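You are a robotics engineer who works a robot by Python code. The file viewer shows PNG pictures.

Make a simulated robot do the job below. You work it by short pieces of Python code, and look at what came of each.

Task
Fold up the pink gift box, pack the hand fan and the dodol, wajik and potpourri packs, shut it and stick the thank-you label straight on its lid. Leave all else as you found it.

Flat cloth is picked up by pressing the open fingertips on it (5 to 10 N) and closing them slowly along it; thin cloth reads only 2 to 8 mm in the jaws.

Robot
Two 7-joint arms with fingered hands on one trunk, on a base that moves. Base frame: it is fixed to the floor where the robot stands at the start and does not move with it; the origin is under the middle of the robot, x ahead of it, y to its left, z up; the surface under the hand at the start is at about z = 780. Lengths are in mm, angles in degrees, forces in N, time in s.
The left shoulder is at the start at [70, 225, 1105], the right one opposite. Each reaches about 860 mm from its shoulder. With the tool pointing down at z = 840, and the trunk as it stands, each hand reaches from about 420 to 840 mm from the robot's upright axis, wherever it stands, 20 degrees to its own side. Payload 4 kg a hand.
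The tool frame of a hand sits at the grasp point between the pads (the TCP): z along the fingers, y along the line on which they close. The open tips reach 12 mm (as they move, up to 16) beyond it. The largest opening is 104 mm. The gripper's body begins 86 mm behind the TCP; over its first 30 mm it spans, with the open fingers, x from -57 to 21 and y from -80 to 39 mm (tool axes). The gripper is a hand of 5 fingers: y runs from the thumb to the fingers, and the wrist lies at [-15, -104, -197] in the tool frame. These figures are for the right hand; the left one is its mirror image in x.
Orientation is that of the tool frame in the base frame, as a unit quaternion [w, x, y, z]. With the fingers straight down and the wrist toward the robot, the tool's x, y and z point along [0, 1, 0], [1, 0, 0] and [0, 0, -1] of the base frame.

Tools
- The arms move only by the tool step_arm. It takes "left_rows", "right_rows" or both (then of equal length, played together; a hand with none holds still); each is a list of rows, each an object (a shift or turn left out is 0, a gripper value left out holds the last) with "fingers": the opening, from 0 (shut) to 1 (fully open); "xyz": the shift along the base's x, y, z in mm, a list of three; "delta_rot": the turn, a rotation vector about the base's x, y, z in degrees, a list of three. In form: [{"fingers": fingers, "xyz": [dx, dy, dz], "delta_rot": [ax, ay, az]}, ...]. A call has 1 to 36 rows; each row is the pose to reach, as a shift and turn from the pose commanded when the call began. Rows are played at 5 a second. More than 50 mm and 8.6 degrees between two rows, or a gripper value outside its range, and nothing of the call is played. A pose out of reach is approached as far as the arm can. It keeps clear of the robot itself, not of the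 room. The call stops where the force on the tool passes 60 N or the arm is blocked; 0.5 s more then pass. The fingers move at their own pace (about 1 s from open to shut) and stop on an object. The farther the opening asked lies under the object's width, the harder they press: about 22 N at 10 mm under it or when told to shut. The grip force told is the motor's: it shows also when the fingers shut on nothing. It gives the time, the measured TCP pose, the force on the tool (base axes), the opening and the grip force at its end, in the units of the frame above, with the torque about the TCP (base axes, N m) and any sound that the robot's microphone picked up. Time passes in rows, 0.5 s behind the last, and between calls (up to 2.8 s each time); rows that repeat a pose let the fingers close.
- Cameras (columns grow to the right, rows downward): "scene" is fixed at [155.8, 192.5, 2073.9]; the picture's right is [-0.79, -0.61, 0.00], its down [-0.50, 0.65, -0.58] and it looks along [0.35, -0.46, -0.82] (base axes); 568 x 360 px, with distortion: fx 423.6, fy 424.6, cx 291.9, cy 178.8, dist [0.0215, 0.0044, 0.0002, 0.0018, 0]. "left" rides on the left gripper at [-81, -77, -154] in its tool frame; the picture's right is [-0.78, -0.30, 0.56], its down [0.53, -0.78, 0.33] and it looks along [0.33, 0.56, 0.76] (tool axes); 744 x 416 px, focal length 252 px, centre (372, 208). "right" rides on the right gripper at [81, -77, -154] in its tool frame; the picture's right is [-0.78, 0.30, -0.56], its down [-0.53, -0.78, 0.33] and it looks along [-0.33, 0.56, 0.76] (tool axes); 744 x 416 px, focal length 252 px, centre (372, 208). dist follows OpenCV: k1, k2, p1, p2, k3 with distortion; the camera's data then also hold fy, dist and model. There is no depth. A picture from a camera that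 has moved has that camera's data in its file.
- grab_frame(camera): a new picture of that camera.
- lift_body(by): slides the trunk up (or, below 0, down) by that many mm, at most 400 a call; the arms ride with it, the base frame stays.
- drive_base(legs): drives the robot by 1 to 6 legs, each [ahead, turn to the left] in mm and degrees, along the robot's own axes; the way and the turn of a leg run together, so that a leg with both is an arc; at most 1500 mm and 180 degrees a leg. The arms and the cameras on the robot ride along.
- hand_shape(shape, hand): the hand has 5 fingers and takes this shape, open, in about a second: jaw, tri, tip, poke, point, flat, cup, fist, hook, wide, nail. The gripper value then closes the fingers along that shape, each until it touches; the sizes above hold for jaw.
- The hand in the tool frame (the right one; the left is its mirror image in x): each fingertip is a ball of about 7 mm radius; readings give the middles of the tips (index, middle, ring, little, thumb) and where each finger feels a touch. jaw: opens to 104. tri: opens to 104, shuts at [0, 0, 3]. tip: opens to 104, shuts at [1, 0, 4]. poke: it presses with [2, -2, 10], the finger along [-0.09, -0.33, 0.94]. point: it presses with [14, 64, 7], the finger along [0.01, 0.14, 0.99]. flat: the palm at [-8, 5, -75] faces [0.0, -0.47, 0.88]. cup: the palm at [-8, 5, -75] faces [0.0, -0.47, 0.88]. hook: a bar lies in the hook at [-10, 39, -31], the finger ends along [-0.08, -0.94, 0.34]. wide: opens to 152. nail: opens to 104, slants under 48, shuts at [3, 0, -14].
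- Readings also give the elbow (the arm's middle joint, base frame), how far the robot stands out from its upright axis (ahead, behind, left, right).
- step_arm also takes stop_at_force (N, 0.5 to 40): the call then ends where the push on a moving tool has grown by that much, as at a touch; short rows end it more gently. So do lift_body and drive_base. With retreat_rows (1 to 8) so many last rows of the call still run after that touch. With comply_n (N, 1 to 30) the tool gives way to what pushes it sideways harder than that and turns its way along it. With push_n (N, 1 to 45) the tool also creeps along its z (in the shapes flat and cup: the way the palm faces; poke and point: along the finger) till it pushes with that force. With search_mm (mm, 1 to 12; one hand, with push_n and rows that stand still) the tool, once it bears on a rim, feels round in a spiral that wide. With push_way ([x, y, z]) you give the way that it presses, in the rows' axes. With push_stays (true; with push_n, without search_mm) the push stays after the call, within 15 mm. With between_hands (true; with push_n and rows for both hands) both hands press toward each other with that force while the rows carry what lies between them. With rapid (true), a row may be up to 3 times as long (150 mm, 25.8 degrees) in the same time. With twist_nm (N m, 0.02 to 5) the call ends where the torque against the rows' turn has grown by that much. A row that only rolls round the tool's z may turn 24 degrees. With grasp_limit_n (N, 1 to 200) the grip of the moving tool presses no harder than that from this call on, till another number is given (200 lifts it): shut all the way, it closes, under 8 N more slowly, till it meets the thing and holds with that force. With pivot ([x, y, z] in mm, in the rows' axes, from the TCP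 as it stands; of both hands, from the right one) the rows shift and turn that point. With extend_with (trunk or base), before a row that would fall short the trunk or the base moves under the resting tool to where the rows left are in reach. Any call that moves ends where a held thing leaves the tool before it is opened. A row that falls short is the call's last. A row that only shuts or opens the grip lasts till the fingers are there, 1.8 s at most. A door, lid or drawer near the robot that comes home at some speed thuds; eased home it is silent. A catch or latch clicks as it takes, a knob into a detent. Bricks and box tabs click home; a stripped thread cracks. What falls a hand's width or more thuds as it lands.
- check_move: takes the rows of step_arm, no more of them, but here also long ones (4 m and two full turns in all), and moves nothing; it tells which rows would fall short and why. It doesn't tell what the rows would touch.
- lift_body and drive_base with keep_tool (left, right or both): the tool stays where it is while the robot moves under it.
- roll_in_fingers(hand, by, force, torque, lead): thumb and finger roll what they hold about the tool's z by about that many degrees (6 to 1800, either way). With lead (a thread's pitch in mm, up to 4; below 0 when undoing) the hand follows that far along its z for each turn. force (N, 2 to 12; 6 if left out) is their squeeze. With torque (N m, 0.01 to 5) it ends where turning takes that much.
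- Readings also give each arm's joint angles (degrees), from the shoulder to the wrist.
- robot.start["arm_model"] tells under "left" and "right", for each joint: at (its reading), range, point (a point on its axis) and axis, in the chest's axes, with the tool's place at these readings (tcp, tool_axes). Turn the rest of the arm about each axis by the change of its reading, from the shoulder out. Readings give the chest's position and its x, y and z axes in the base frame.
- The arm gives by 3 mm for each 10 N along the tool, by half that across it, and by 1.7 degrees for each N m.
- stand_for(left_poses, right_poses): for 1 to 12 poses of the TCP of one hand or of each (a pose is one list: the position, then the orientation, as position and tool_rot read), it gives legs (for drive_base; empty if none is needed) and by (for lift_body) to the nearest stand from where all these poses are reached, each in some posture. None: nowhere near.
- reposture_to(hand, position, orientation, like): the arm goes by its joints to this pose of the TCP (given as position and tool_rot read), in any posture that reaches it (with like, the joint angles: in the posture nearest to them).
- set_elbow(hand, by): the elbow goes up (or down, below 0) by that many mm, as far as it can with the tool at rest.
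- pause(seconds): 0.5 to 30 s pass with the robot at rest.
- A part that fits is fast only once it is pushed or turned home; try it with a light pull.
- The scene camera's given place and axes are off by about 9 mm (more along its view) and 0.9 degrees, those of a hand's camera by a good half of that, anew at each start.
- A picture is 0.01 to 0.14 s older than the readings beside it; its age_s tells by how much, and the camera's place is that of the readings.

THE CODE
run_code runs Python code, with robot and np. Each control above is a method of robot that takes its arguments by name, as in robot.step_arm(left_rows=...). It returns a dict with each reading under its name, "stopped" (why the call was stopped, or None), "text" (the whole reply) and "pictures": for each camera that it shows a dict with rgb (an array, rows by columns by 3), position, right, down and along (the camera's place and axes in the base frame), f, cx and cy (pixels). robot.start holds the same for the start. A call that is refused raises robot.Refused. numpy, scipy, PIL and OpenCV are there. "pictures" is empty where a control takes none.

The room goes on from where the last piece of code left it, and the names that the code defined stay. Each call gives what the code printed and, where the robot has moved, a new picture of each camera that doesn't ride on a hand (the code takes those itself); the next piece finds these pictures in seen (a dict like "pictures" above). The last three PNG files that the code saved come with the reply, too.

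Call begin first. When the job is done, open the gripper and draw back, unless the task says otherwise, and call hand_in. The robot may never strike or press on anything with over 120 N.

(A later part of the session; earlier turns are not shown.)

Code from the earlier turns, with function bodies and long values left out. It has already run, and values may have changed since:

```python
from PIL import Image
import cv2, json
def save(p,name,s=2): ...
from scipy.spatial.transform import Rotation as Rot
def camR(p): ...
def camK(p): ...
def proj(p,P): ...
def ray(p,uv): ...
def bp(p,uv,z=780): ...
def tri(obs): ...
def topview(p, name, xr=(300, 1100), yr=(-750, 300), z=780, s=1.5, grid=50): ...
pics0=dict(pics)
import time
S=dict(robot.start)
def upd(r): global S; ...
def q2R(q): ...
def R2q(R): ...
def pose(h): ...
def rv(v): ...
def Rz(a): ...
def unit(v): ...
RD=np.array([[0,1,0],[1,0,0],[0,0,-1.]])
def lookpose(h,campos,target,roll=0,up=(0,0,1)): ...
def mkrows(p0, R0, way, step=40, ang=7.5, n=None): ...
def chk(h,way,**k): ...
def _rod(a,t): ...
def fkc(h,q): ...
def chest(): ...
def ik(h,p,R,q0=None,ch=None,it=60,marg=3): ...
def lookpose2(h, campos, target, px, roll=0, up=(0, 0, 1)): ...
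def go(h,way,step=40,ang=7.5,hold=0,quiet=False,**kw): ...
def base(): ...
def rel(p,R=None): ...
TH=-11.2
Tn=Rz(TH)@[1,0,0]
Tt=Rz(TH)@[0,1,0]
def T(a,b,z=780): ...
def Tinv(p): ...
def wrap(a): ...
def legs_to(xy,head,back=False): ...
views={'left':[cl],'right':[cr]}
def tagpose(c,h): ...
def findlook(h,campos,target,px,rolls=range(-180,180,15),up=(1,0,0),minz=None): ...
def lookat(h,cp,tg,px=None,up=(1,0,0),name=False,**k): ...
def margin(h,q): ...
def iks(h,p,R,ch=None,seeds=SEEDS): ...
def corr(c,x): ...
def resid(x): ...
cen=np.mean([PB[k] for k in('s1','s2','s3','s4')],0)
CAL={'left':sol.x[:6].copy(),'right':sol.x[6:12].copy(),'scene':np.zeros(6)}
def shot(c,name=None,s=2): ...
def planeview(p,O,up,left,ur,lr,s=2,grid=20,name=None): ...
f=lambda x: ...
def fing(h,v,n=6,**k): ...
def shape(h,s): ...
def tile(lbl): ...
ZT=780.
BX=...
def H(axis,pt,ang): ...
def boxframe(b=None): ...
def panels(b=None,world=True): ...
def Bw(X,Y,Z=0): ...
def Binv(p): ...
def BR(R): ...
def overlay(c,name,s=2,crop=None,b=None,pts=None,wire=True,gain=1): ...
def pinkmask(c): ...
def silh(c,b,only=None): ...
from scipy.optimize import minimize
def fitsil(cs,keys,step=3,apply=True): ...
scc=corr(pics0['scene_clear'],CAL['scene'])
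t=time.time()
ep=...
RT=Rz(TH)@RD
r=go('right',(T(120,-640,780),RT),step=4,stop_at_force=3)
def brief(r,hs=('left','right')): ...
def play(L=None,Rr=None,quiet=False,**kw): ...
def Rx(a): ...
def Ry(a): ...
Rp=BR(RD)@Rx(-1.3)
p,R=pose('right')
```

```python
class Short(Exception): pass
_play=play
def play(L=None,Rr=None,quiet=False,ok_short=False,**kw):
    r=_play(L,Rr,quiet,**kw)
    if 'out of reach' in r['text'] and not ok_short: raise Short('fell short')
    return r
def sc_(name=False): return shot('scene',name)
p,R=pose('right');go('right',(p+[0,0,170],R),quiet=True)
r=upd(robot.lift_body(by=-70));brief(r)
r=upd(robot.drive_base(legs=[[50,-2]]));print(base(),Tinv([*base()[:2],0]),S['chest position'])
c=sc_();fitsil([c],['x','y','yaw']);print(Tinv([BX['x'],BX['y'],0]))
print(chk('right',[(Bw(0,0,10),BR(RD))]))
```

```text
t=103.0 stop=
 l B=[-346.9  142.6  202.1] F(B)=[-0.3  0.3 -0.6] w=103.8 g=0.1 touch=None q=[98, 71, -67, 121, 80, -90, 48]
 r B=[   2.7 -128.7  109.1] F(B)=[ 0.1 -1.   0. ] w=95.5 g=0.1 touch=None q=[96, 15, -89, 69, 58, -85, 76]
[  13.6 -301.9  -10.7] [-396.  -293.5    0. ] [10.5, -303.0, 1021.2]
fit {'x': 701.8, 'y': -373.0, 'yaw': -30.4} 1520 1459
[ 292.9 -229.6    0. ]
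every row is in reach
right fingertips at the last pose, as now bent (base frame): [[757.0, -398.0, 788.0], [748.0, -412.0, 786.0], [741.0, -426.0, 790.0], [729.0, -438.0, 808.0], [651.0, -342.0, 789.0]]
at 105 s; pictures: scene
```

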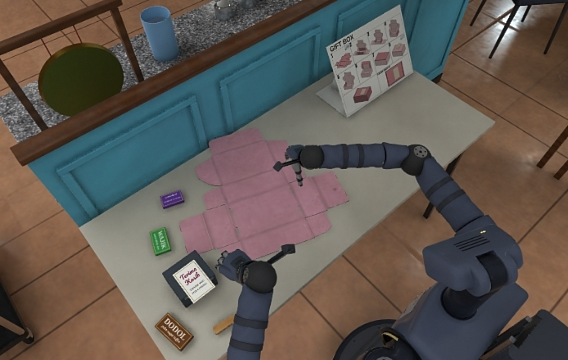

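```python
Rp=BR(RD)@Rx(-1.3)
go('right',[(Bw(0,0,60),Rp),(Bw(0,0,22),Rp)],quiet=True)
go('right',(Bw(0,0,8),Rp),step=3,stop_at_force=3)
p,R=pose('right')
go('right',(p,R),hold=5,push_n=8)
p,R=pose('right')
go('right',(p-Tt*130-Tn*40,R),step=10,push_n=8)
d=pose('right')[0]-p;BX['x']+=d[0];BX['y']+=d[1]
c=sc_();fitsil([c],['x','y','yaw']);print(Tinv([BX['x'],BX['y'],0]))
```

```text
t=110.0 stop=stopped in row 5 (right hand): the force on the tool changed by as much as was asked; the commanded pose now l
 r B=[-0.2 -0.4 13.3] F(B)=[0.6 0.4 1. ] w=95.5 g=0.0 touch=[None, [-7.9, 62.5, 10.8], None, None, None] q=[88, -7, -94, 49, 53, -78, 81]
t=111.7 stop=
 r B=[-0.3 -0.7 13. ] F(B)=[-4.  -1.2  7.8] w=92.2 g=0.1 touch=[None, [-10.1, 62.0, 11.6], None, None, [3.2, -64.9, 6.8]] q=[88, -7, -94, 50, 52, -78, 82]
t=115.0 stop=
 r B=[   6.4 -137.    12.3] F(B)=[1.  3.2 7.9] w=93.2 g=0.1 touch=[None, [-11.0, 61.8, 12.1], None, None, [4.1, -61.9, 7.7]] q=[88, 20, -92, 83, 50, -83, 87]
fit {'x': 701.5, 'y': -373.6, 'yaw': -30.4} 9232 1438
[ 292.7 -230.2    0. ]
at 115 s; pictures: scene
```

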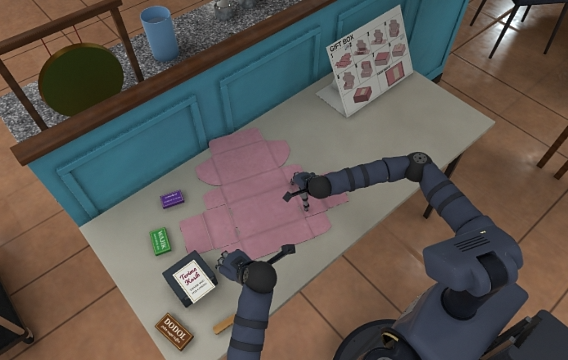

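```python
p,R=pose('right');go('right',(p+[0,0,70],R),quiet=True)
shape('right','flat');print(S['right_fingertips'])
def tcp_for(pt,R,tip): return np.array(pt,float)-R@np.array(tip,float)
Rf=BR(RD)@Rx(12)
tipF=np.array(S['right_fingertips'][1])
print([ (Rf@np.array(t))[2].round(1) for t in S['right_fingertips']], Rf@[0,0.75,0.66])
```

```text
[[11.8, 91.4, -19.3], [-9.8, 101.4, -15.6], [-31.7, 92.0, -19.6], [-53.2, 72.3, -30.4], [49.3, 51.7, -45.1]]
[np.float64(-0.1), np.float64(-5.8), np.float64(0.0), np.float64(14.7), np.float64(33.4)] [ 0.5 -0.3 -0.8]
at 120 s; pictures: scene
```

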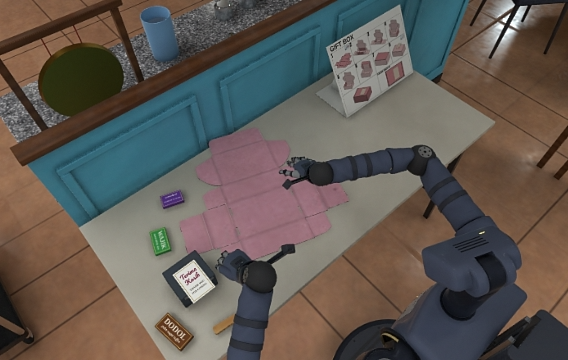

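```python
Rf=BR(RD)@Rx(-14)
def tipat(h,i=0):
    p,R=pose(h);return p+R@np.array(S[h+'_fingertips'][i])
go('right',[(tcp_for(Bw(30,0,70),Rf,tipF),Rf),(tcp_for(Bw(30,0,20),Rf,tipF),Rf)],quiet=True)
go('right',(tcp_for(Bw(30,0,4),Rf,tipF),Rf),step=3,stop_at_force=3)
p,R=pose('right')
go('right',(p,R),hold=5,push_n=8,push_way=[0,0,-1]);print(S['right_fingertips'])
p,R=pose('right')
go('right',(p-Tt*50-Tn*15,R),step=8,push_n=8,push_way=[0,0,-1])
c=sc_();fitsil([c],['x','y','yaw'],step=15);print(Tinv([BX['x'],BX['y'],0]))
```

```text
t=124.5 stop=
 r B=[-62.7   9.2 -36.8] F(B)=[ 0.9 -1.1  0.2] w=0.0 g=0.1 touch=None q=[78, -7, -93, 67, 28, -90, 97]
t=126.2 stop=
 r B=[-62.8  10.7 -40.7] F(B)=[ 0.7 -0.3  7.6] w=0.0 g=0.1 touch=[[11.2, 94.8, -20.5], [-11.1, 105.7, -15.7], [-33.0, 97.3, -19.0], None, None] q=[77, -7, -93, 67, 27, -90, 98]
[[10.5, 96.2, -25.4], [-11.0, 108.3, -20.8], [-33.6, 97.7, -23.8], [-53.6, 73.0, -32.7], [41.2, 56.6, -46.8]]
t=128.1 stop=
 r B=[-61.3 -40.7 -40.2] F(B)=[-0.4  3.1  7.9] w=96.0 g=0.3 touch=[[12.2, 93.6, -18.5], [-11.4, 104.1, -14.9], [-33.5, 96.0, -18.4], None, None] q=[77, 3, -93, 81, 25, -93, 99]
fit {'x': 689.8, 'y': -393.6, 'yaw': -29.6} 2567 1422
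[ 285.1 -252.1    0. ]
at 128 s; pictures: scene
```

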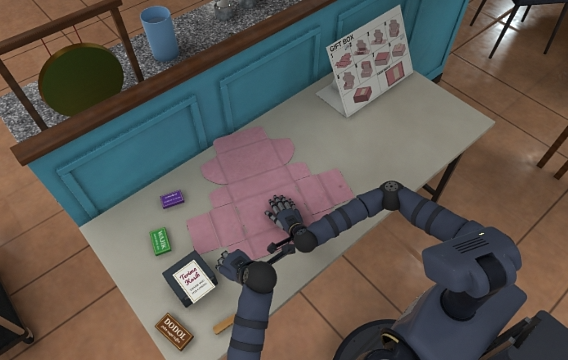

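```python
p,R=pose('right');go('right',(p+[0,0,110],R),quiet=True)
shape('right','point');shape('left','point');print(S['right_fingertips'],S['left_fingertips'])
def go2(wl,wr,step=40,ang=7.5,hold=0,quiet=False,**kw):
    if isinstance(wl,tuple): wl=[wl]
    if isinstance(wr,tuple): wr=[wr]
    def counts(h,way):
        pa,Ra=pose(h);o=[]
        for w in way:
            pb=pa if w[0] is None else np.array(w[0],float);Rb=Ra if w[1] is None else w[1]
            o.append(max(1,int(np.ceil(np.linalg.norm(pb-pa)/step-1e-6)),int(np.ceil(np.degrees(Rot.from_matrix(Rb@Ra.T).magnitude())/ang-1e-6))));pa,Ra=pb,Rb
        return o
    n=np.maximum(counts('left',wl),counts('right',wr))
    L=mkrows(*pose('left'),wl,n=n);Rr=mkrows(*pose('right'),wr,n=n)
    L+=[dict(L[-1])]*hold;Rr+=[dict(Rr[-1])]*hold
    offs=[(np.zeros(3),np.eye(3))]*2
    while L:
        outs=[];new=[]
        for rows,(off,Ro) in zip((L[:36],Rr[:36]),offs):
            out=[]
            for w in rows:
                o=dict(w);o['xyz']=[float(x) for x in np.array(w['xyz'])-off];o['delta_rot']=[float(x) for x in np.degrees(Rot.from_matrix(rv(w['delta_rot'])@Ro.T).as_rotvec())];out.append(o)
            outs.append(out);new.append((np.array(rows[-1]['xyz']),rv(rows[-1]['delta_rot'])))
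        r=play(outs[0],outs[1],quiet=quiet,**kw);offs=new;L=L[36:];Rr=Rr[36:]
        if r['stopped']: break
    return r
def tw(h,pt,R,i=0): return (tcp_for(pt,R,S[h+'_fingertips'][i]),R)
RL=Rz(-20)@RD@Rx(-12);RR=Rz(-10)@RD@Rx(-12)
print(chk('left',[tw('left',Bw(100,212,60),RL),tw('left',Bw(100,212,7),RL)]))
print(chk('right',[tw('right',Bw(100,-212,60),RR),tw('right',Bw(100,-212,7),RR)]))
c=shot('right',False);fitsil([c,sc_()],['x','y','yaw'])
```

```text
[[13.8, 59.2, 3.4], [-9.4, -6.9, -58.6], [-24.5, -10.0, -63.3], [-36.9, -10.5, -66.4], [18.2, 31.6, -27.1]] [[-14.0, 63.5, -1.0], [10.1, -6.7, -54.1], [24.4, -10.4, -58.9], [36.7, -9.9, -60.1], [-19.0, 32.5, -27.1]]
every row is in reach
left fingertips at the last pose, as now bent (base frame): [[881.0, -259.0, 787.0], [814.0, -209.0, 825.0], [814.0, -194.0, 828.0], [819.0, -183.0, 830.0], [846.0, -251.0, 806.0]]
every row is in reach
right fingertips at the last pose, as now bent (base frame): [[673.0, -628.0, 787.0], [593.0, -638.0, 833.0], [586.0, -652.0, 837.0], [584.0, -663.0, 840.0], [641.0, -618.0, 810.0]]
fit {'x': 687.6, 'y': -392.6, 'yaw': -29.8} 5275 4039
at 132 s; pictures: scene
```

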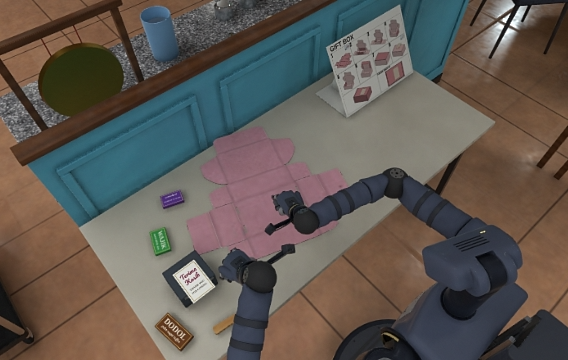

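```python
go2([tw('left',Bw(100,212,150),RL),tw('left',Bw(100,212,18),RL)],[tw('right',Bw(100,-212,150),RR),tw('right',Bw(100,-212,18),RR)],quiet=True)
go('left',tw('left',Bw(100,212,2),RL),step=2,stop_at_force=2)
go('right',tw('right',Bw(100,-212,2),RR),step=2,stop_at_force=2)
print(Binv(tipat('left')),Binv(tipat('right')))
cl=shot('left',False);cr=shot('right',False)
overlay(cl,'left.png',pts=[tipat('left')]);overlay(cr,'right.png',pts=[tipat('right')]);
```

```text
t=137.0 stop=stopped in row 7 (left hand): the force on the tool changed by as much as was asked; the commanded pose now li
 l B=[ 36.5 217.9  -8.1] F(B)=[0.2 0.3 0.7] w=0.0 g=0.1 touch=[[-14.5, 61.7, 4.7], None, None, None, None] q=[78, 31, -78, 57, 61, -41, 23]
t=139.2 stop=stopped in row 7 (right hand): the force on the tool changed by as much as was asked; the commanded pose now l
 r B=[  49.4 -244.9   -5.3] F(B)=[-0.3 -0.4 -0.4] w=96.0 g=0.0 touch=None q=[74, 48, -81, 101, 37, -61, 63]
[ 98.2 214.4   5.6] [ 102.2 -211.9    8.5]
at 139 s; pictures: scene, left.png, right.png
```

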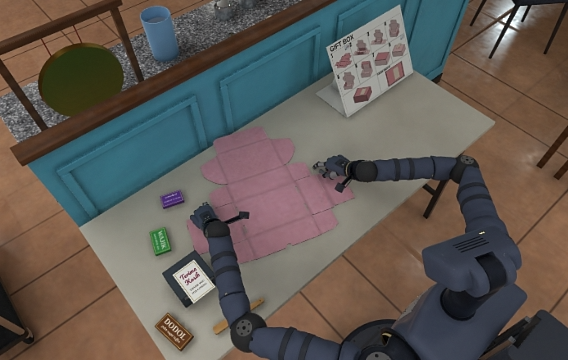

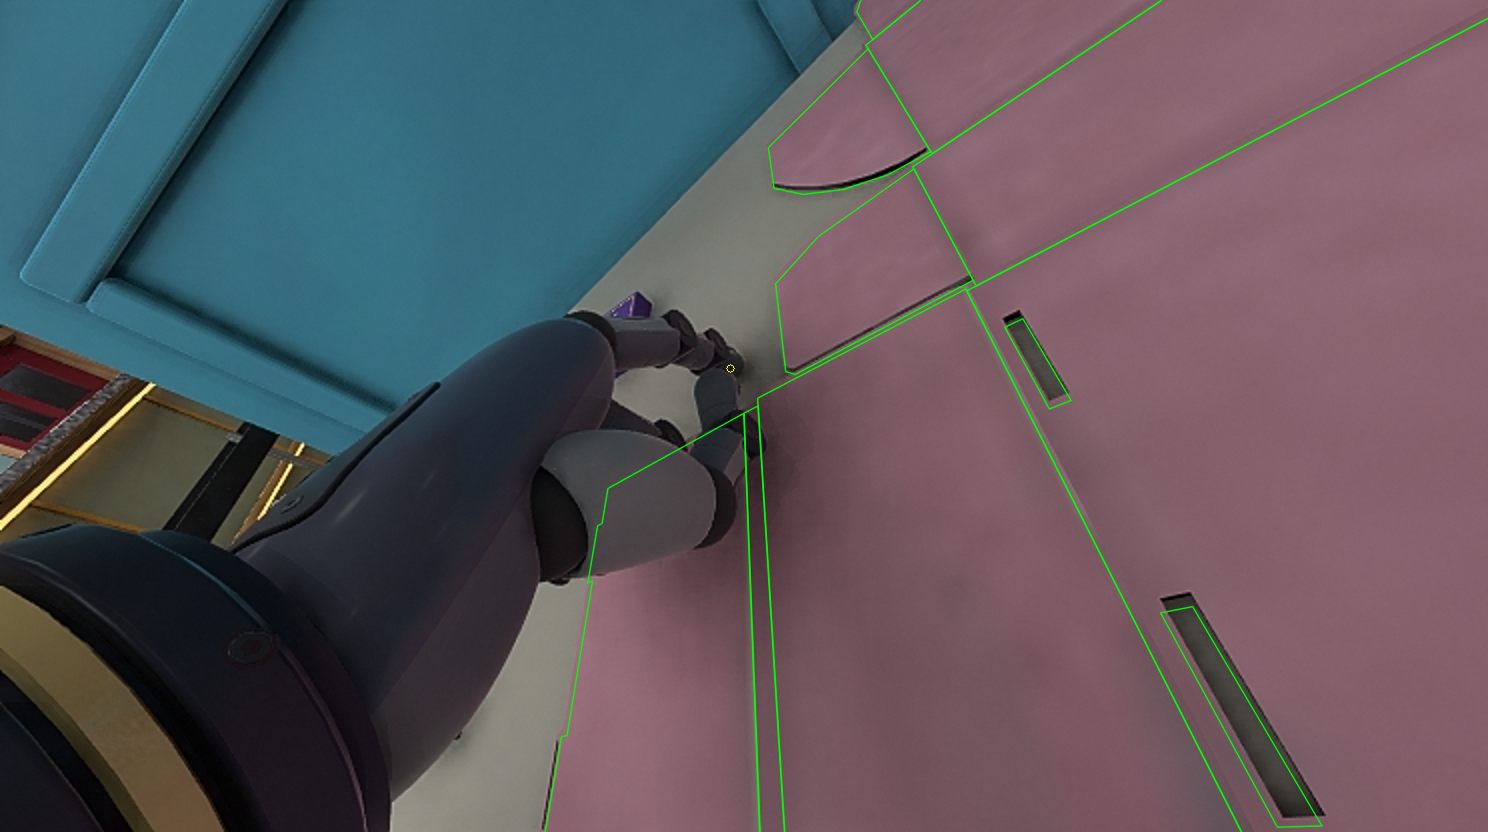

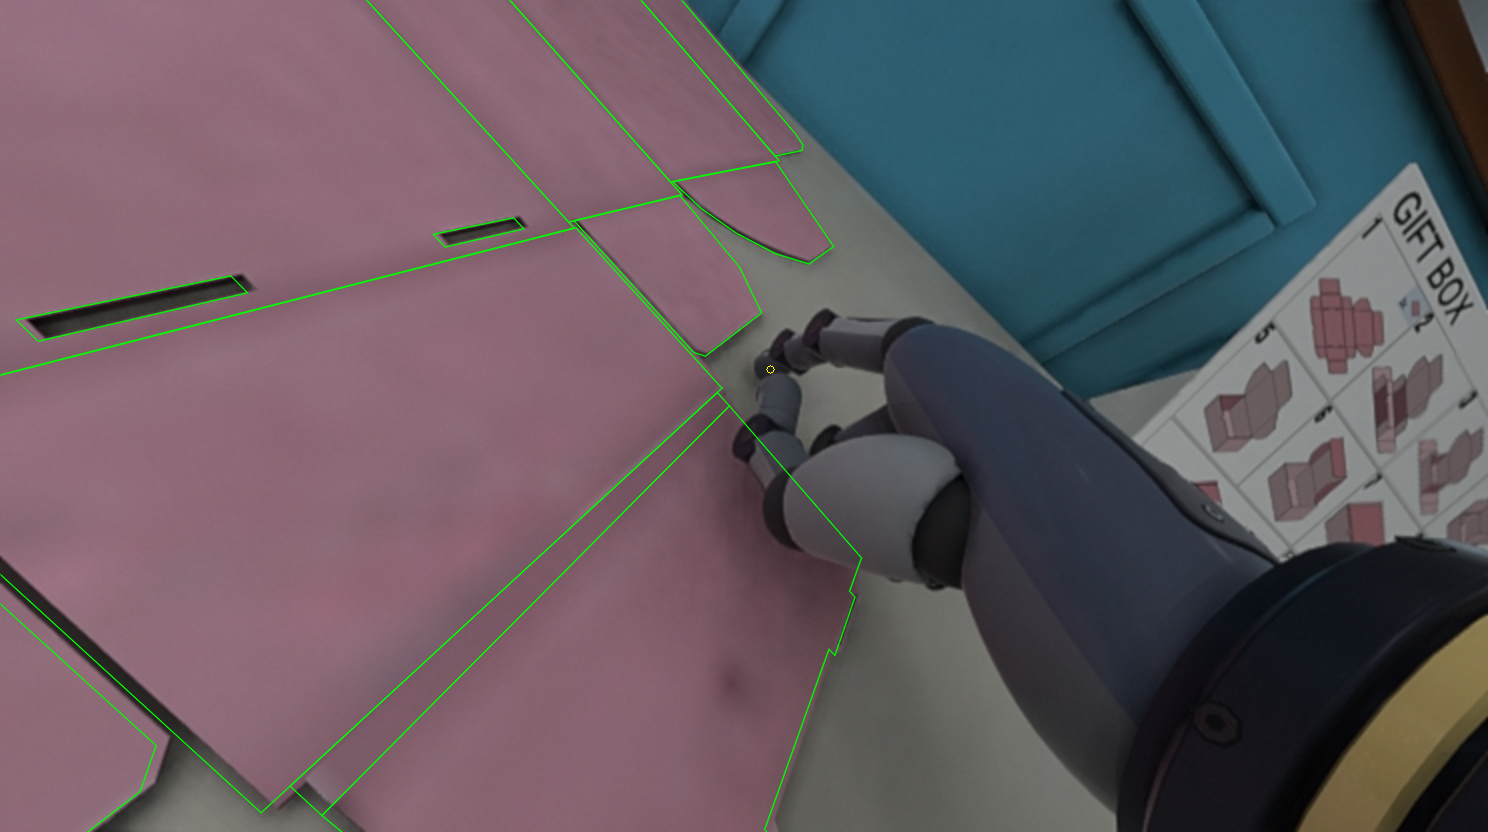

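```python
go2([tw('left',Bw(100,212,5),RL),tw('left',Bw(85,197,5),RL)],[tw('right',Bw(100,-212,5),RR),tw('right',Bw(85,-197,5),RR)],step=8)
def setpose(a,b,yaw): p=T(a,b);BX.update(x=float(p[0]),y=float(p[1]),yaw=float(yaw))
def dragto(a,b,yaw,n=4):
    a0,b0,_=Tinv([BX['x'],BX['y'],0]);y0=BX['yaw'];wl=[];wr=[]
    for i in range(1,n+1):
        f=i/n;setpose(a0+(a-a0)*f,b0+(b-b0)*f,y0+(yaw-y0)*f)
        wl.append(tw('left',Bw(84,196.5,5),RL));wr.append(tw('right',Bw(84,-196.5,5),RR))
    print(chk('left',wl)[:60],chk('right',wr)[:60])
    return go2(wl,wr,step=10)
dragto(220,-320,-25)
c=sc_();fitsil([c],['x','y','yaw'],step=8);print(Tinv([BX['x'],BX['y'],0]))
```

```text
t=140.5 stop=
 l B=[ 23.4 202.5  -8.5] F(B)=[0.1 0.2 2.7] w=0.1 g=0.0 touch=[[-13.9, 62.7, 5.6], None, None, None, None] q=[76, 34, -79, 64, 56, -43, 30]
 r B=[  32.5 -229.4   -6.5] F(B)=[-0.1 -0.5  1.4] w=96.0 g=0.1 touch=[[16.1, 63.3, 4.5], None, None, None, None] q=[74, 47, -81, 103, 35, -64, 66]
every row is in reach
left fingertips at the last pose, as n every row is in reach
right fingertips at the last pose, as 
t=143.4 stop=
 l B=[ 18.5 203.9  -7.6] F(B)=[-0.4  1.7  3.8] w=0.1 g=0.1 touch=[[-14.5, 61.9, 5.6], None, None, None, None] q=[74, 40, -80, 89, 42, -55, 51]
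 r B=[  26.7 -225.8   -8.5] F(B)=[1.  0.  2.1] w=0.2 g=0.0 touch=[[14.1, 61.7, 4.4], None, None, None, None] q=[71, 61, -80, 114, 36, -60, 64]
fit {'x': 612.3, 'y': -447.7, 'yaw': -24.7} 1527 1493
[ 219.6 -320.3    0. ]
at 143 s; pictures: scene
```

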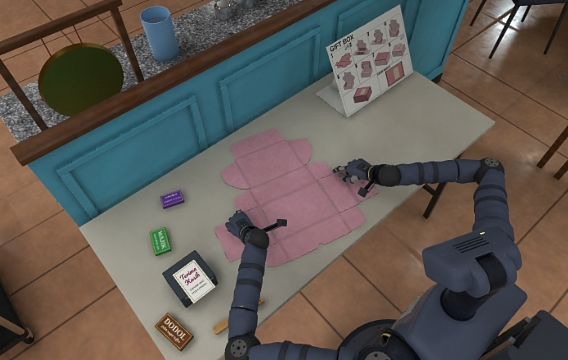

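```python
RL=Rz(-5)@RL;RR=Rz(0)@RR
dragto(100,-400,TH,5)
c=sc_();fitsil([c],['x','y','yaw'],step=8);print(Tinv([BX['x'],BX['y'],0]))
pl,Rl=pose('left');pr,Rr_=pose('right')
go2([(pl+Tn*6+Tt*4,None),(pl+[0,0,160],None)],[(pr+Tn*6-Tt*4,None),(pr+[0,0,160],None)],quiet=True)
```

```text
every row is in reach
left fingertips at the last pose, as n every row is in reach
right fingertips at the last pose, as 
t=147.7 stop=
 l B=[ 29.1 225.2  -8.4] F(B)=[0.9 1.3 2.5] w=96.0 g=0.1 touch=[[-14.0, 61.3, 5.3], None, None, None, None] q=[69, 48, -80, 124, 31, -70, 68]
 r B=[  25.4 -209.7   -7.2] F(B)=[1.2 0.7 3.9] w=96.0 g=0.2 touch=[[14.4, 60.2, 4.7], None, None, None, None] q=[68, 79, -81, 124, 36, -52, 64]
fit {'x': 481.5, 'y': -502.4, 'yaw': -11.2} 1573 1510
[ 101.9 -399.3    0. ]
at 149 s; pictures: scene
```

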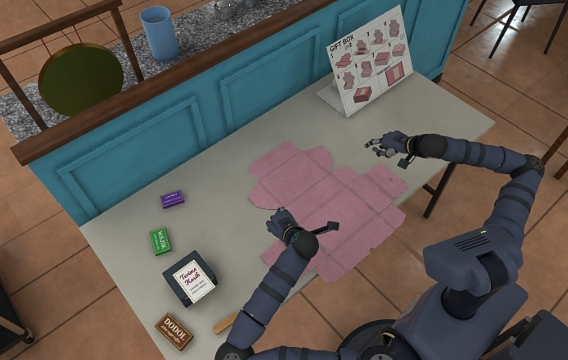

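```python
go2(rel([500,260,1000],RD),rel([500,-260,1000],RD),quiet=True)
def driveto(a,b,head=TH,back=None):
    d=Tinv([*base()[:2],0]);back=(a<d[0]) if back is None else back
    l=legs_to(T(a,b),head,back)
    r=upd(robot.drive_base(legs=l[:2]))
    if r['stopped']: print(r['stopped']);return
    e=wrap(head-base()[2])
    r=upd(robot.drive_base(legs=[[0,float(e)]]));print(r['stopped'],base(),Tinv([*base()[:2],0]))
driveto(-520,-400)
shape('left','jaw')
def Ry_(yaw,tilt=0,roll=0): return Rz(BX['yaw']+yaw)@RD@Rx(-tilt)@Ry(roll)
RH=Ry_(-90,1.3)
for o in iks('left',Bw(10,0,13),RH)[:3]: print(o)
print(chk('left',[(Bw(10,0,120),RH),(Bw(10,0,13),RH)]))
def farc(th,r=62,d=8.5,Y=-35):
    t=np.radians(th);return Bw(-77-r*np.cos(t)-d*np.sin(t),Y,1.5+r*np.sin(t)-d*np.cos(t))
RP=Ry_(25,28)
way=[tw('right',Bw(-195,-50,80),RP),tw('right',Bw(-195,-50,-35),RP),tw('right',Bw(-139,-35,-35),RP)]+[tw('right',farc(t),RP) for t in(0,45,90,135)]
print(chk('right',way))
for w in way: print(ik('right',*w)[:2])
```

```text
None [-123.4 -383.   -12. ] [-514.7 -399.7    0. ]
(np.float64(39.78271584117735), array([ 85.5,  16.8, -89. ,  57. , 117.9, -63.7, -57.1]), array([ 322.2, -167.5, 1003.4]))
(np.float64(39.72289192702589), array([ 87.6,  16.7, -93.6,  57. , -57.7,  61.8, 121.7]), array([ 322.8, -168. , 1013.7]))
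(np.float64(36.67017024809193), array([ 73. ,  13.7, -61.7,  57.1,  93. , -76.4, -53.3]), array([ 311.8, -181. ,  942.8]))
every row is in reach
left fingertips at the last pose, as now bent (base frame): [[473.0, -562.0, 791.0], [490.0, -562.0, 790.0], [507.0, -565.0, 793.0], [522.0, -564.0, 810.0], [501.0, -449.0, 789.0]]
right hand would fall short: row 1, 2, 3, 4, 5 (row 1: joint 4 at its end (1 is at the shoulder); short by 137.0 mm and 19.0 degrees; another posture of the arm reaches the last pose; with extend_with the robot looks for a place from which the rows are in reach)
right fingertips at the last pose, as now bent (base frame): [[437.0, -530.0, 831.0], [356.0, -575.0, 850.0], [355.0, -591.0, 853.0], [356.0, -603.0, 855.0], [396.0, -536.0, 840.0]]
(array([ 114.5,   48.1, -135.1,  141. ,    6.8,  -44.9,  106.9]), np.float64(71.06960892944122))
(array([ 41.3,  55.3, -93.5, 141. , -26.4, -63.2,  82.8]), np.float64(6.386452129835635))
(array([ 44.3,  50.5, -86.6, 134.3, -15.6, -60.1,  78. ]), np.float64(0.0008054258264280936))
(array([ 48. ,  51.1, -85.7, 137.8, -10.4, -62.9,  76.2]), np.float64(0.1120961577078536))
(array([ 55.6,  51.3, -82.9, 140.7,   0.5, -65.9,  73.6]), np.float64(0.003174856527077647))
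(array([ 61.3,  50.1, -79.6, 135.2,   9.9, -62.4,  70.3]), np.float64(0.2244947425907307))
(array([ 61.2,  47.6, -78.3, 125.7,  11.9, -55.6,  67.3]), np.float64(0.2708757679774328))
at 158 s; pictures: scene
```

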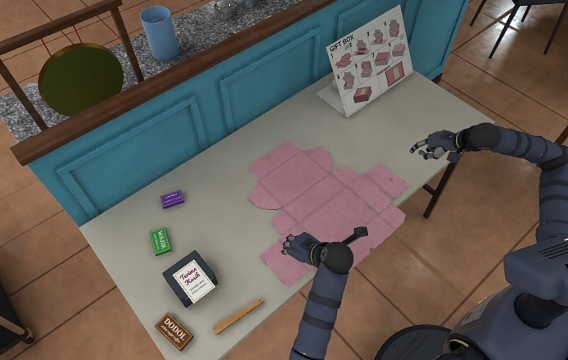

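```python
def evalway(h,way,ch,q0=None,verbose=False):
    q=np.array(q0 if q0 is not None else [80,60,-70,110,55,-75,55.]);mm=999;ez=1e9
    for w in way:
        q,e,pts=ik(h,w[0],w[1],q0=q,ch=ch,it=40)
        m=margin(h,q);m[3]=min(q[3]-25,144-q[3])
        mm=min(mm,m.min() if e<1 else -e);ez=min(ez,pts[3][2])
        if verbose: print(q,round(e,1),Binv(pts[3]))
    return mm,ez
def chest_at(a,b,z,head=TH): return (T(a,b,z),Rz(head))
def search(wl,wr,As,Bs,Zs,Hs=(TH,),top=5):
    res=[]
    for a in As:
        for b in Bs:
            for z in Zs:
              for hd in Hs:
                ch=chest_at(a,b,z,hd)
                l=evalway('left',wl,ch) if wl else (99,0);r_=evalway('right',wr,ch) if wr else (99,0)
                res.append((round(min(l[0],r_[0]),1),a,b,z,round(hd,1),round(l[0]),round(r_[0]),round(l[1]),round(r_[1])))
    for x in sorted(res,reverse=True)[:top]: print([float(v) for v in x])
print(S['chest position'])
for yaw in(0,25,45):
    RP=Ry_(yaw,25)
    way=[tw('right',Bw(-180,-40,40),RP),tw('right',Bw(-180,-40,-35),RP)]+[tw('right',farc(t),RP) for t in(0,45,90,135)]
    print(yaw);search([(Bw(10,0,13),RH)],way,(-515,-560,-600),(-400,),(1020,1100,1160),top=3)
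```

```text
[-122.8, -380.4, 1028.5]
0
[12.0, -515.0, -400.0, 1160.0, -11.2, 19.0, 12.0, 1047.0, 923.0]
[3.3, -515.0, -400.0, 1100.0, -11.2, 26.0, 3.0, 1012.0, 891.0]
[3.0, -560.0, -400.0, 1020.0, -11.2, 5.0, 3.0, 983.0, 885.0]
25
[11.0, -515.0, -400.0, 1160.0, -11.2, 19.0, 11.0, 1047.0, 956.0]
[-4.6, -515.0, -400.0, 1100.0, -11.2, 26.0, -5.0, 1012.0, 924.0]
[-5.5, -560.0, -400.0, 1100.0, -11.2, -6.0, 8.0, 1032.0, 923.0]
45
[16.9, -515.0, -400.0, 1160.0, -11.2, 19.0, 17.0, 1047.0, 973.0]
[8.8, -515.0, -400.0, 1100.0, -11.2, 26.0, 9.0, 1012.0, 946.0]
[5.1, -560.0, -400.0, 1020.0, -11.2, 5.0, 9.0, 983.0, 903.0]
at 158 s; pictures: none, as the robot has not moved
```

```python
def trunk(z):
    r=upd(robot.lift_body(by=float(z-S['chest position'][2])));print('trunk',S['chest position'][2],r['stopped'])
trunk(1160)
go('left',[(Bw(10,0,140),RH),(Bw(10,0,24),RH)],quiet=True)
go('left',(Bw(10,0,8),RH),step=3,stop_at_force=3,quiet=True)
p,R=pose('left');go('left',(p,R),hold=4,push_n=12,push_stays=True)
RP=Ry_(20,25)
way=[tw('right',Bw(-180,-60,120),RP),tw('right',Bw(-185,-45,-38),RP),tw('right',Bw(-139,-35,-38),RP)]
print(chk('right',way)[:200])
go('right',way,step=25)
c=shot('right',False);overlay(c,'right.png',pts=[tipat('right')]);
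```

```text
trunk 1160.2 None
t=166.2 stop=stopped in row 6 (left hand): the force on the tool changed by as much as was asked; the commanded pose now li
 l B=[ 7.7  1.  14.3] F(B)=[0.8 0.9 0.4] w=97.8 g=0.1 touch=[None, [10.4, 61.9, 11.6], None, None, None] q=[64, 10, -67, 45, 95, -66, -67]
t=167.7 stop=
 l B=[ 9.5 -0.1 12.5] F(B)=[-1.3  4.2 12.3] w=94.9 g=0.1 touch=[None, [9.1, 61.4, 11.6], None, None, [-2.4, -63.7, 7.2]] q=[64, 10, -67, 45, 95, -66, -68]
right hand would fall short: row 1, 2 (row 1: joint 4 at its end (1 is at the shoulder); short by 161.0 mm and 16.0 degrees; another posture of the arm reaches the last pose; with extend_with the robo
t=170.3 stop=
 r B=[-173.2 -176.7  219.4] F(B)=[-0.3 -0.5  0.2] w=0.2 g=0.1 touch=None q=[76, 65, -73, 144, 44, -77, 70]
  right hand out of reach, approached as far as the arm can: row 8 (row 8: joint 4 at its end (1 is at the shoulder); short by 19.0 mm and 2.0 degrees)
Traceback (most recent call last):
  File "code35", line 11, in <module>
    go('right',way,step=25)
    ~~^^^^^^^^^^^^^^^^^^^^^
  File "code8", line 21, in go
    r=play(out if h=='left' else None,out if h=='right' else None,quiet=quiet,**kw)
  File "code25", line 6, in play
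    if 'out of reach' in r['text'] and not ok_short: raise Short('fell short')
                                                     ^^^^^^^^^^^^^^^^^^^^^^^^^
Short: fell short
at 170 s; pictures: scene
```

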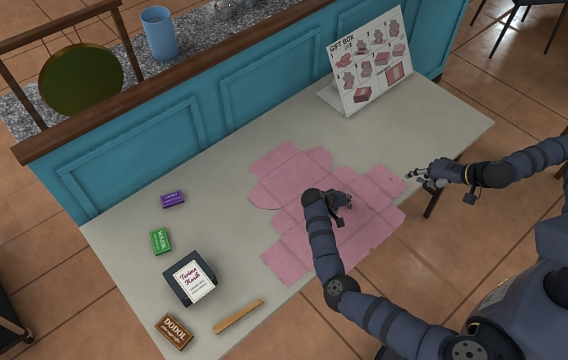

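```python
_go,_go2=go,go2
def go(h,way,check=True,**k):
    if isinstance(way,tuple): way=[way]
    if check:
        rows=mkrows(*pose(h),way,step=100,ang=25)
        if len(rows)>36: rows=rows[::int(np.ceil(len(rows)/35))]+rows[-1:]
        t=robot.check_move(**{h+'_rows':rows})['text']
        if not t.startswith('every'): raise Short(t[:330])
    return _go(h,way,**k)
def go2(wl,wr,check=True,**k):
    if isinstance(wl,tuple): wl=[wl]
    if isinstance(wr,tuple): wr=[wr]
    if check:
        n=[3]*len(wl) if len(wl)<=12 else [1]*len(wl)
        t=robot.check_move(left_rows=mkrows(*pose('left'),wl,n=n),right_rows=mkrows(*pose('right'),wr,n=n))['text']
        if not t.startswith('every'): raise Short(t[:400])
    return _go2(wl,wr,**k)
way=[tw('right',Bw(-110,-180,130),RP),tw('right',Bw(-130,-80,50),RP),tw('right',Bw(-178,-45,20),RP),tw('right',Bw(-180,-45,-38),RP),tw('right',Bw(-139,-35,-38),RP)]
go('right',way,step=25)
c=shot('right',False);overlay(c,'right.png',pts=[tipat('right')]);
```

```text
t=176.6 stop=
 r B=[-185.5  -69.1  -65.3] F(B)=[-0.2  0.2 -0.9] w=0.2 g=0.2 touch=[[9.7, 56.2, -47.9], None, None, None, None] q=[31, 42, -88, 114, -32, -55, 88]
at 177 s; pictures: scene, right.png
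```

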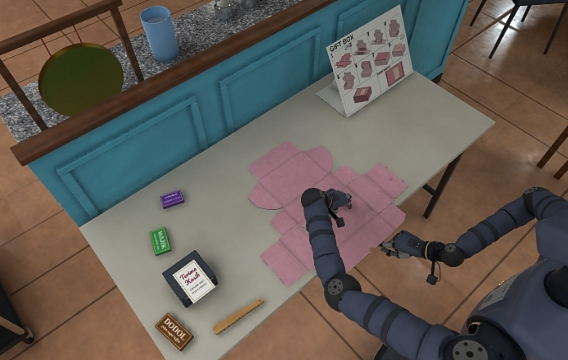

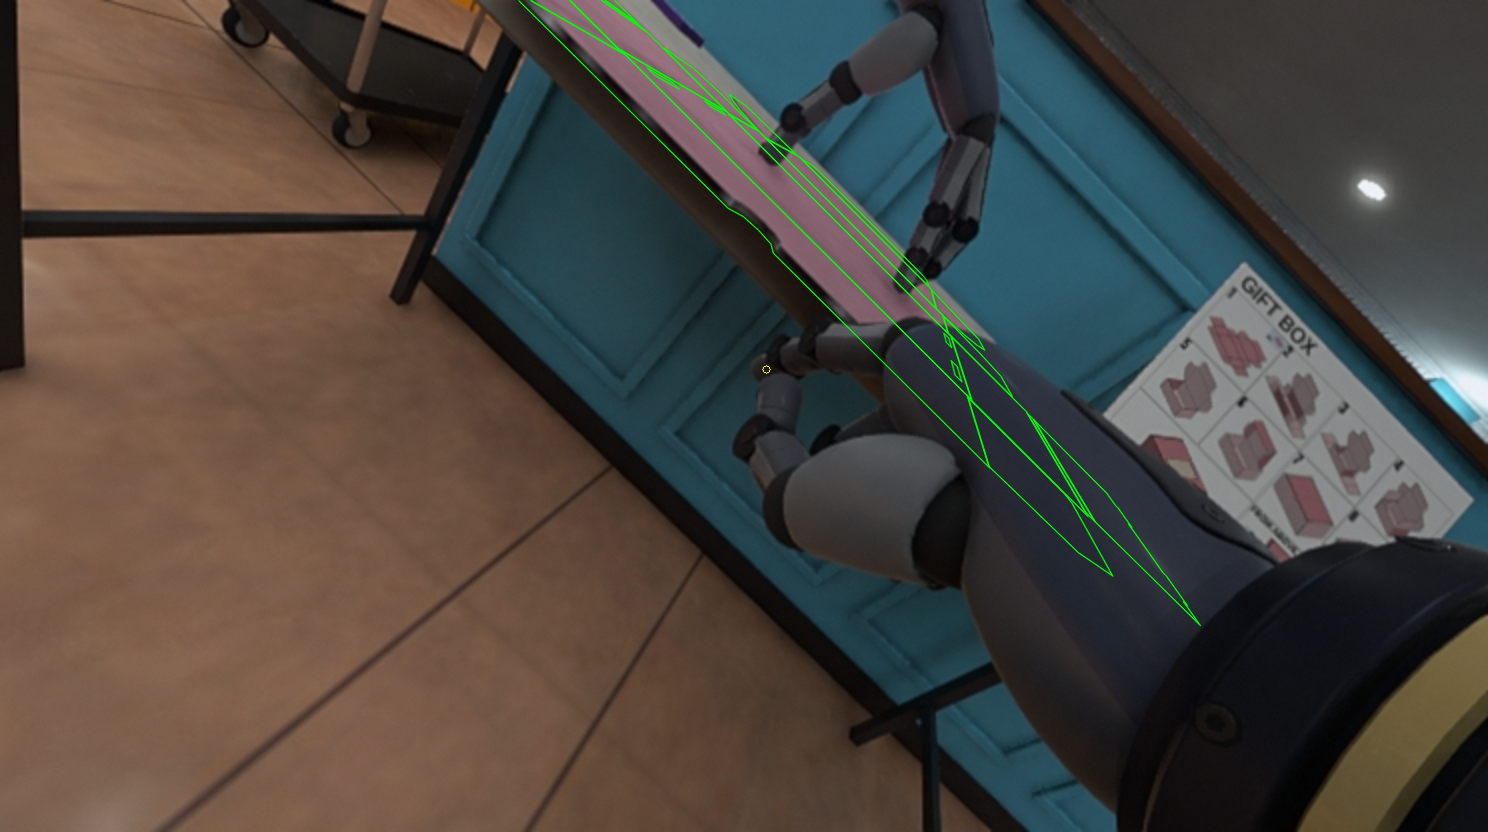

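```python
def st(h,lbl=''):
    F=Rz(-BX['yaw'])@np.array(S[h+'_wrist_force']);print(lbl,'tip',Binv(tipat(h)),'F',F,S.get(h+'_touch'))
_upd=upd
def upd(r):
    for k in('left_touch','right_touch'): S.pop(k,None)
    return _upd(r)
for ths in([0],[15,30],[45,60],[75,90]):
    r=go('right',[tw('right',farc(t),RP) for t in ths],step=8,hold=3,quiet=True,stop_at_force=8);st('right',ths[-1]);st('left')
    if r['stopped']: break
BX['F']=90
c=shot('left',False);overlay(c,'left.png',pts=[tipat('right')]);
```

```text
0 tip [-139.6  -35.9   -7.6] F [-3.5 -1.1 -2.3] [[10.9, 62.1, -40.1], None, None, None, None]
 tip [  3.9 -61.4  11.8] F [ 0.3  1.5 10.4] [None, [9.2, 64.6, 11.1], None, None, [-3.0, -62.8, 8.3]]
30 tip [-134.9  -33.1   22.8] F [-1.2 -0.3 -4.4] [[10.8, 63.8, -28.6], None, None, None, None]
 tip [  4.2 -62.   11. ] F [ 1.5 -0.5 12.1] [None, [7.5, 62.9, 11.1], None, None, [-4.3, -63.7, 7.8]]
60 tip [-115.2  -34.3   51.1] F [-2.7 -0.1 -3.3] [[10.3, 68.4, -3.2], None, None, None, None]
 tip [  3.7 -62.1  11.4] F [ 1.1 -0.4 11.3] [None, [8.2, 61.9, 12.1], None, None, [-3.5, -63.1, 8.1]]
90 tip [-85.3 -35.2  65.1] F [-3.3 -1.  -1.6] [[10.3, 69.6, 5.5], None, None, None, None]
 tip [  3.6 -62.5  11.2] F [ 1.7 -0.3 11.3] [None, [8.2, 61.0, 12.6], None, None, [-2.6, -62.3, 7.4]]
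at 188 s; pictures: scene, left.png
```

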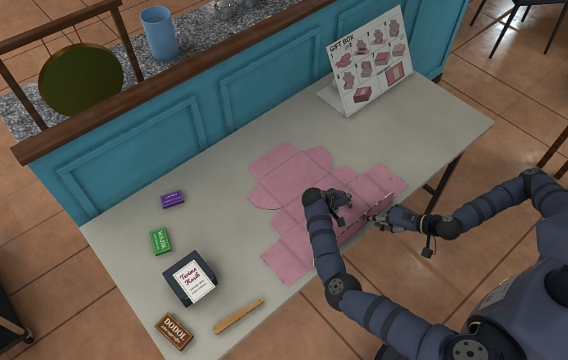

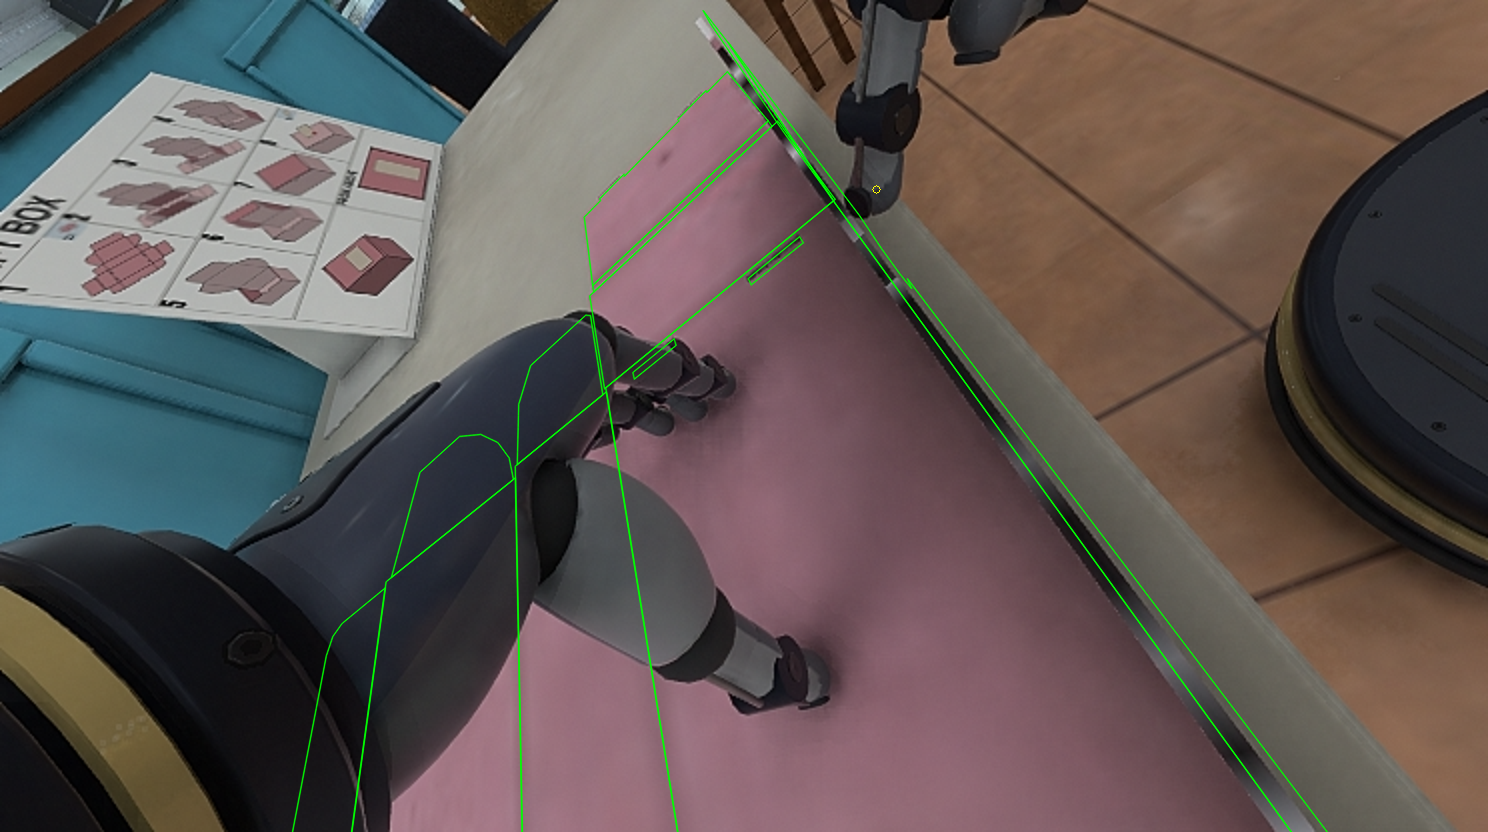

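```python
go('right',[tw('right',farc(t,r=66,d=10),RP) for t in(75,60,45)]+[tw('right',Bw(-165,-35,45),RP)],step=12,hold=3,quiet=True);st('right')
c=shot('left',False)
for k in('F',):
    BX[k]=55;fitsil([c],[k],step=10)
overlay(c,'left.png',pts=[tipat('right')]);
```

```text
tip [-162.5  -36.    45.9] F [-0.5 -0.2  0. ] None
fit {'F': 62.5} 9215 5132
at 193 s; pictures: scene, left.png
```

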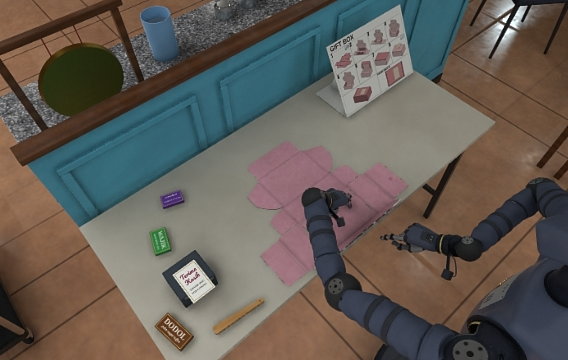

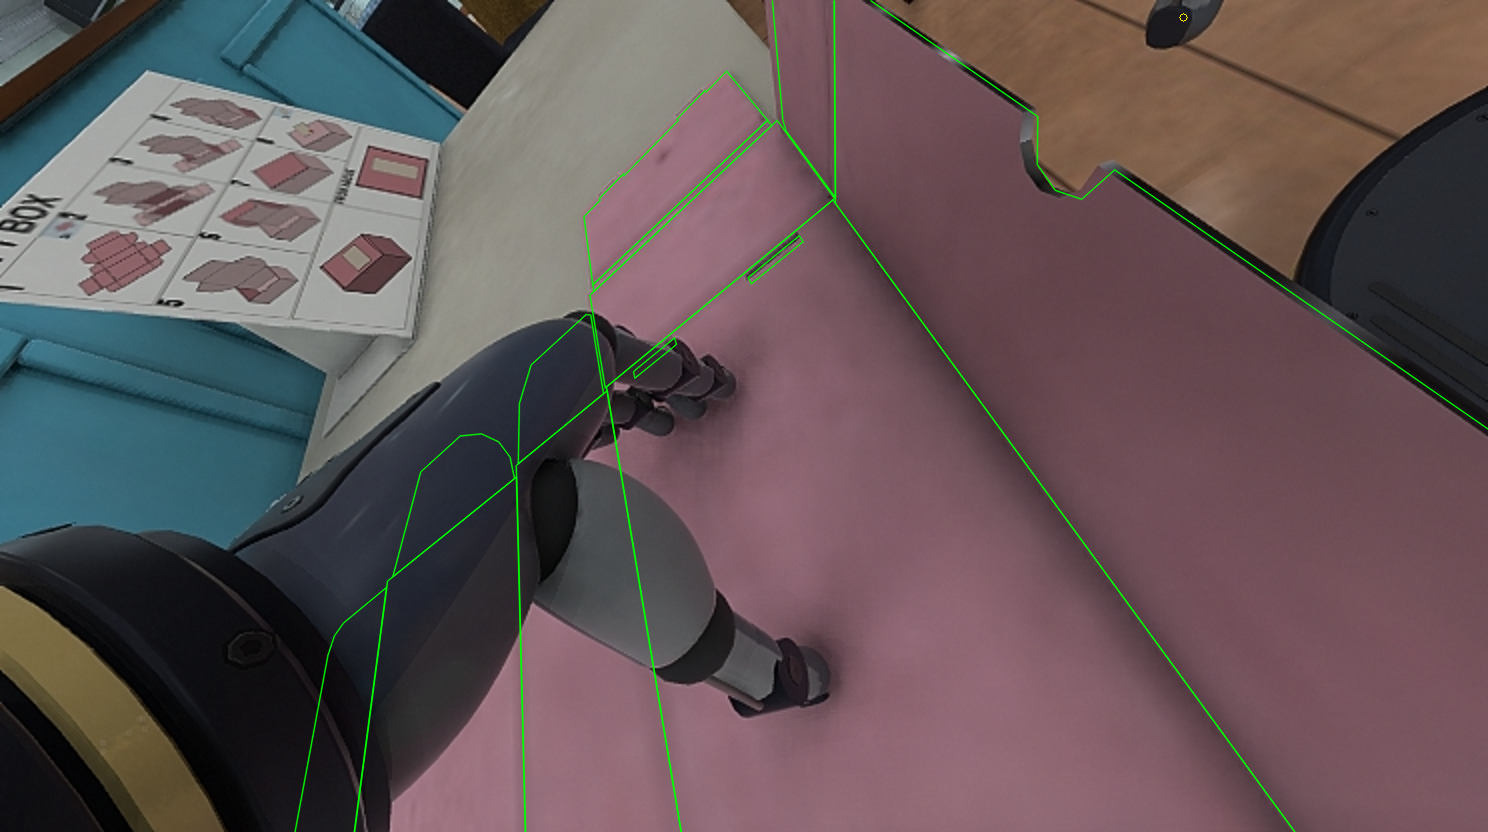

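```python
upd(robot.pause(seconds=15));c=shot('left',False);fitsil([c],['F'],step=3)
go('right',[tw('right',farc(t),RP) for t in(55,70,85,100,110,118)],step=10,hold=3,quiet=True,stop_at_force=9);st('right');st('left')
c1=shot('left',False);BX['F']=119;overlay(c1,'left.png',pts=[tipat('right')],s=1.5)
go('right',[tw('right',farc(t,r=66,d=10),RP) for t in(105,90,75,62)],step=12,hold=3,quiet=True);st('right')
c=shot('left',False);BX['F']=88;overlay(c,'left2.png',pts=[tipat('right')],s=1.5);
```

```text
fit {'F': 62.8} 5294 5240
 tip [-57.  -34.2  63. ] F [-3.2  1.1  0.8] [[10.0, 70.5, 4.9], None, None, None, None]
 tip [  3.7 -61.7  10.9] F [ 2.   0.1 11.2] [None, [8.6, 62.1, 11.0], None, None, [-4.7, -62.0, 8.1]]
 tip [-116.1  -36.    51.1] F [ 0.5 -1.1  0. ] None
at 219 s; pictures: scene, left.png, left2.png
```

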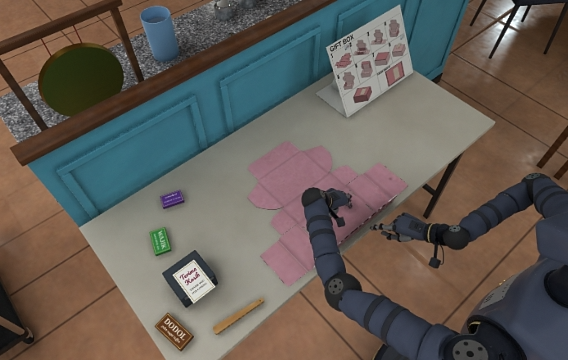

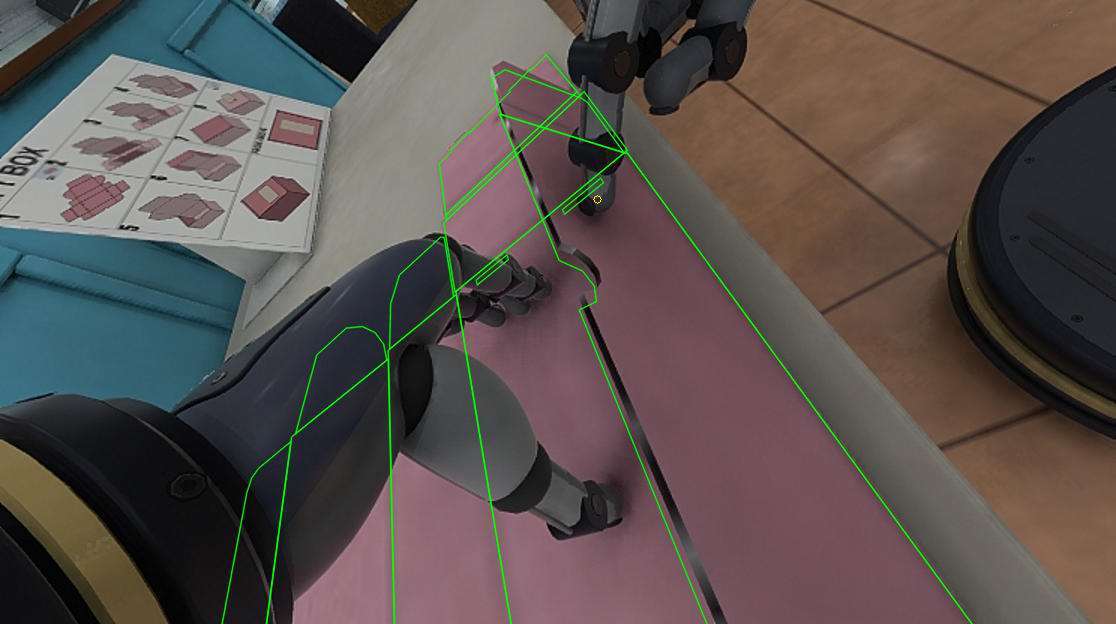

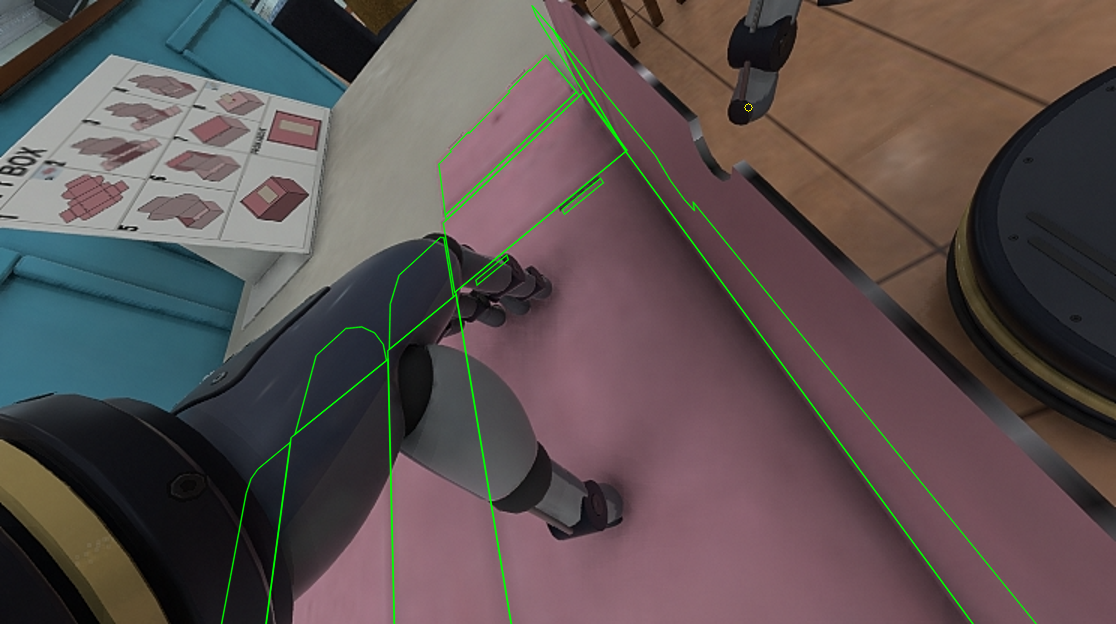

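```python
fitsil([c],['F'],step=4)
go('right',[tw('right',farc(t),RP) for t in(75,90,105,115,123,130)],step=10,hold=3,quiet=True,stop_at_force=9);st('right');st('left')
c1=shot('left',False);BX['F']=130;overlay(c1,'left.png',pts=[tipat('right')],s=1.5)
go('right',[tw('right',farc(t,r=66,d=10),RP) for t in(115,100,85,68)],step=12,hold=3,quiet=True);st('right')
c=shot('left',False);BX['F']=90;overlay(c,'left2.png',pts=[tipat('right')],s=1.5);
```

```text
fit {'F': 78.6} 31926 5810
 tip [-45.4 -32.6  56.2] F [-4.1  0.3  1.6] [[10.4, 69.7, 5.2], None, None, None, None]
 tip [  3.8 -61.9  12.1] F [ 1.2 -1.  12.6] [None, [7.7, 61.9, 11.6], None, None, [-3.7, -62.6, 7.6]]
 tip [-109.4  -36.2   59. ] F [-0.3  0.4 -0.2] None
at 228 s; pictures: scene, left.png, left2.png
```

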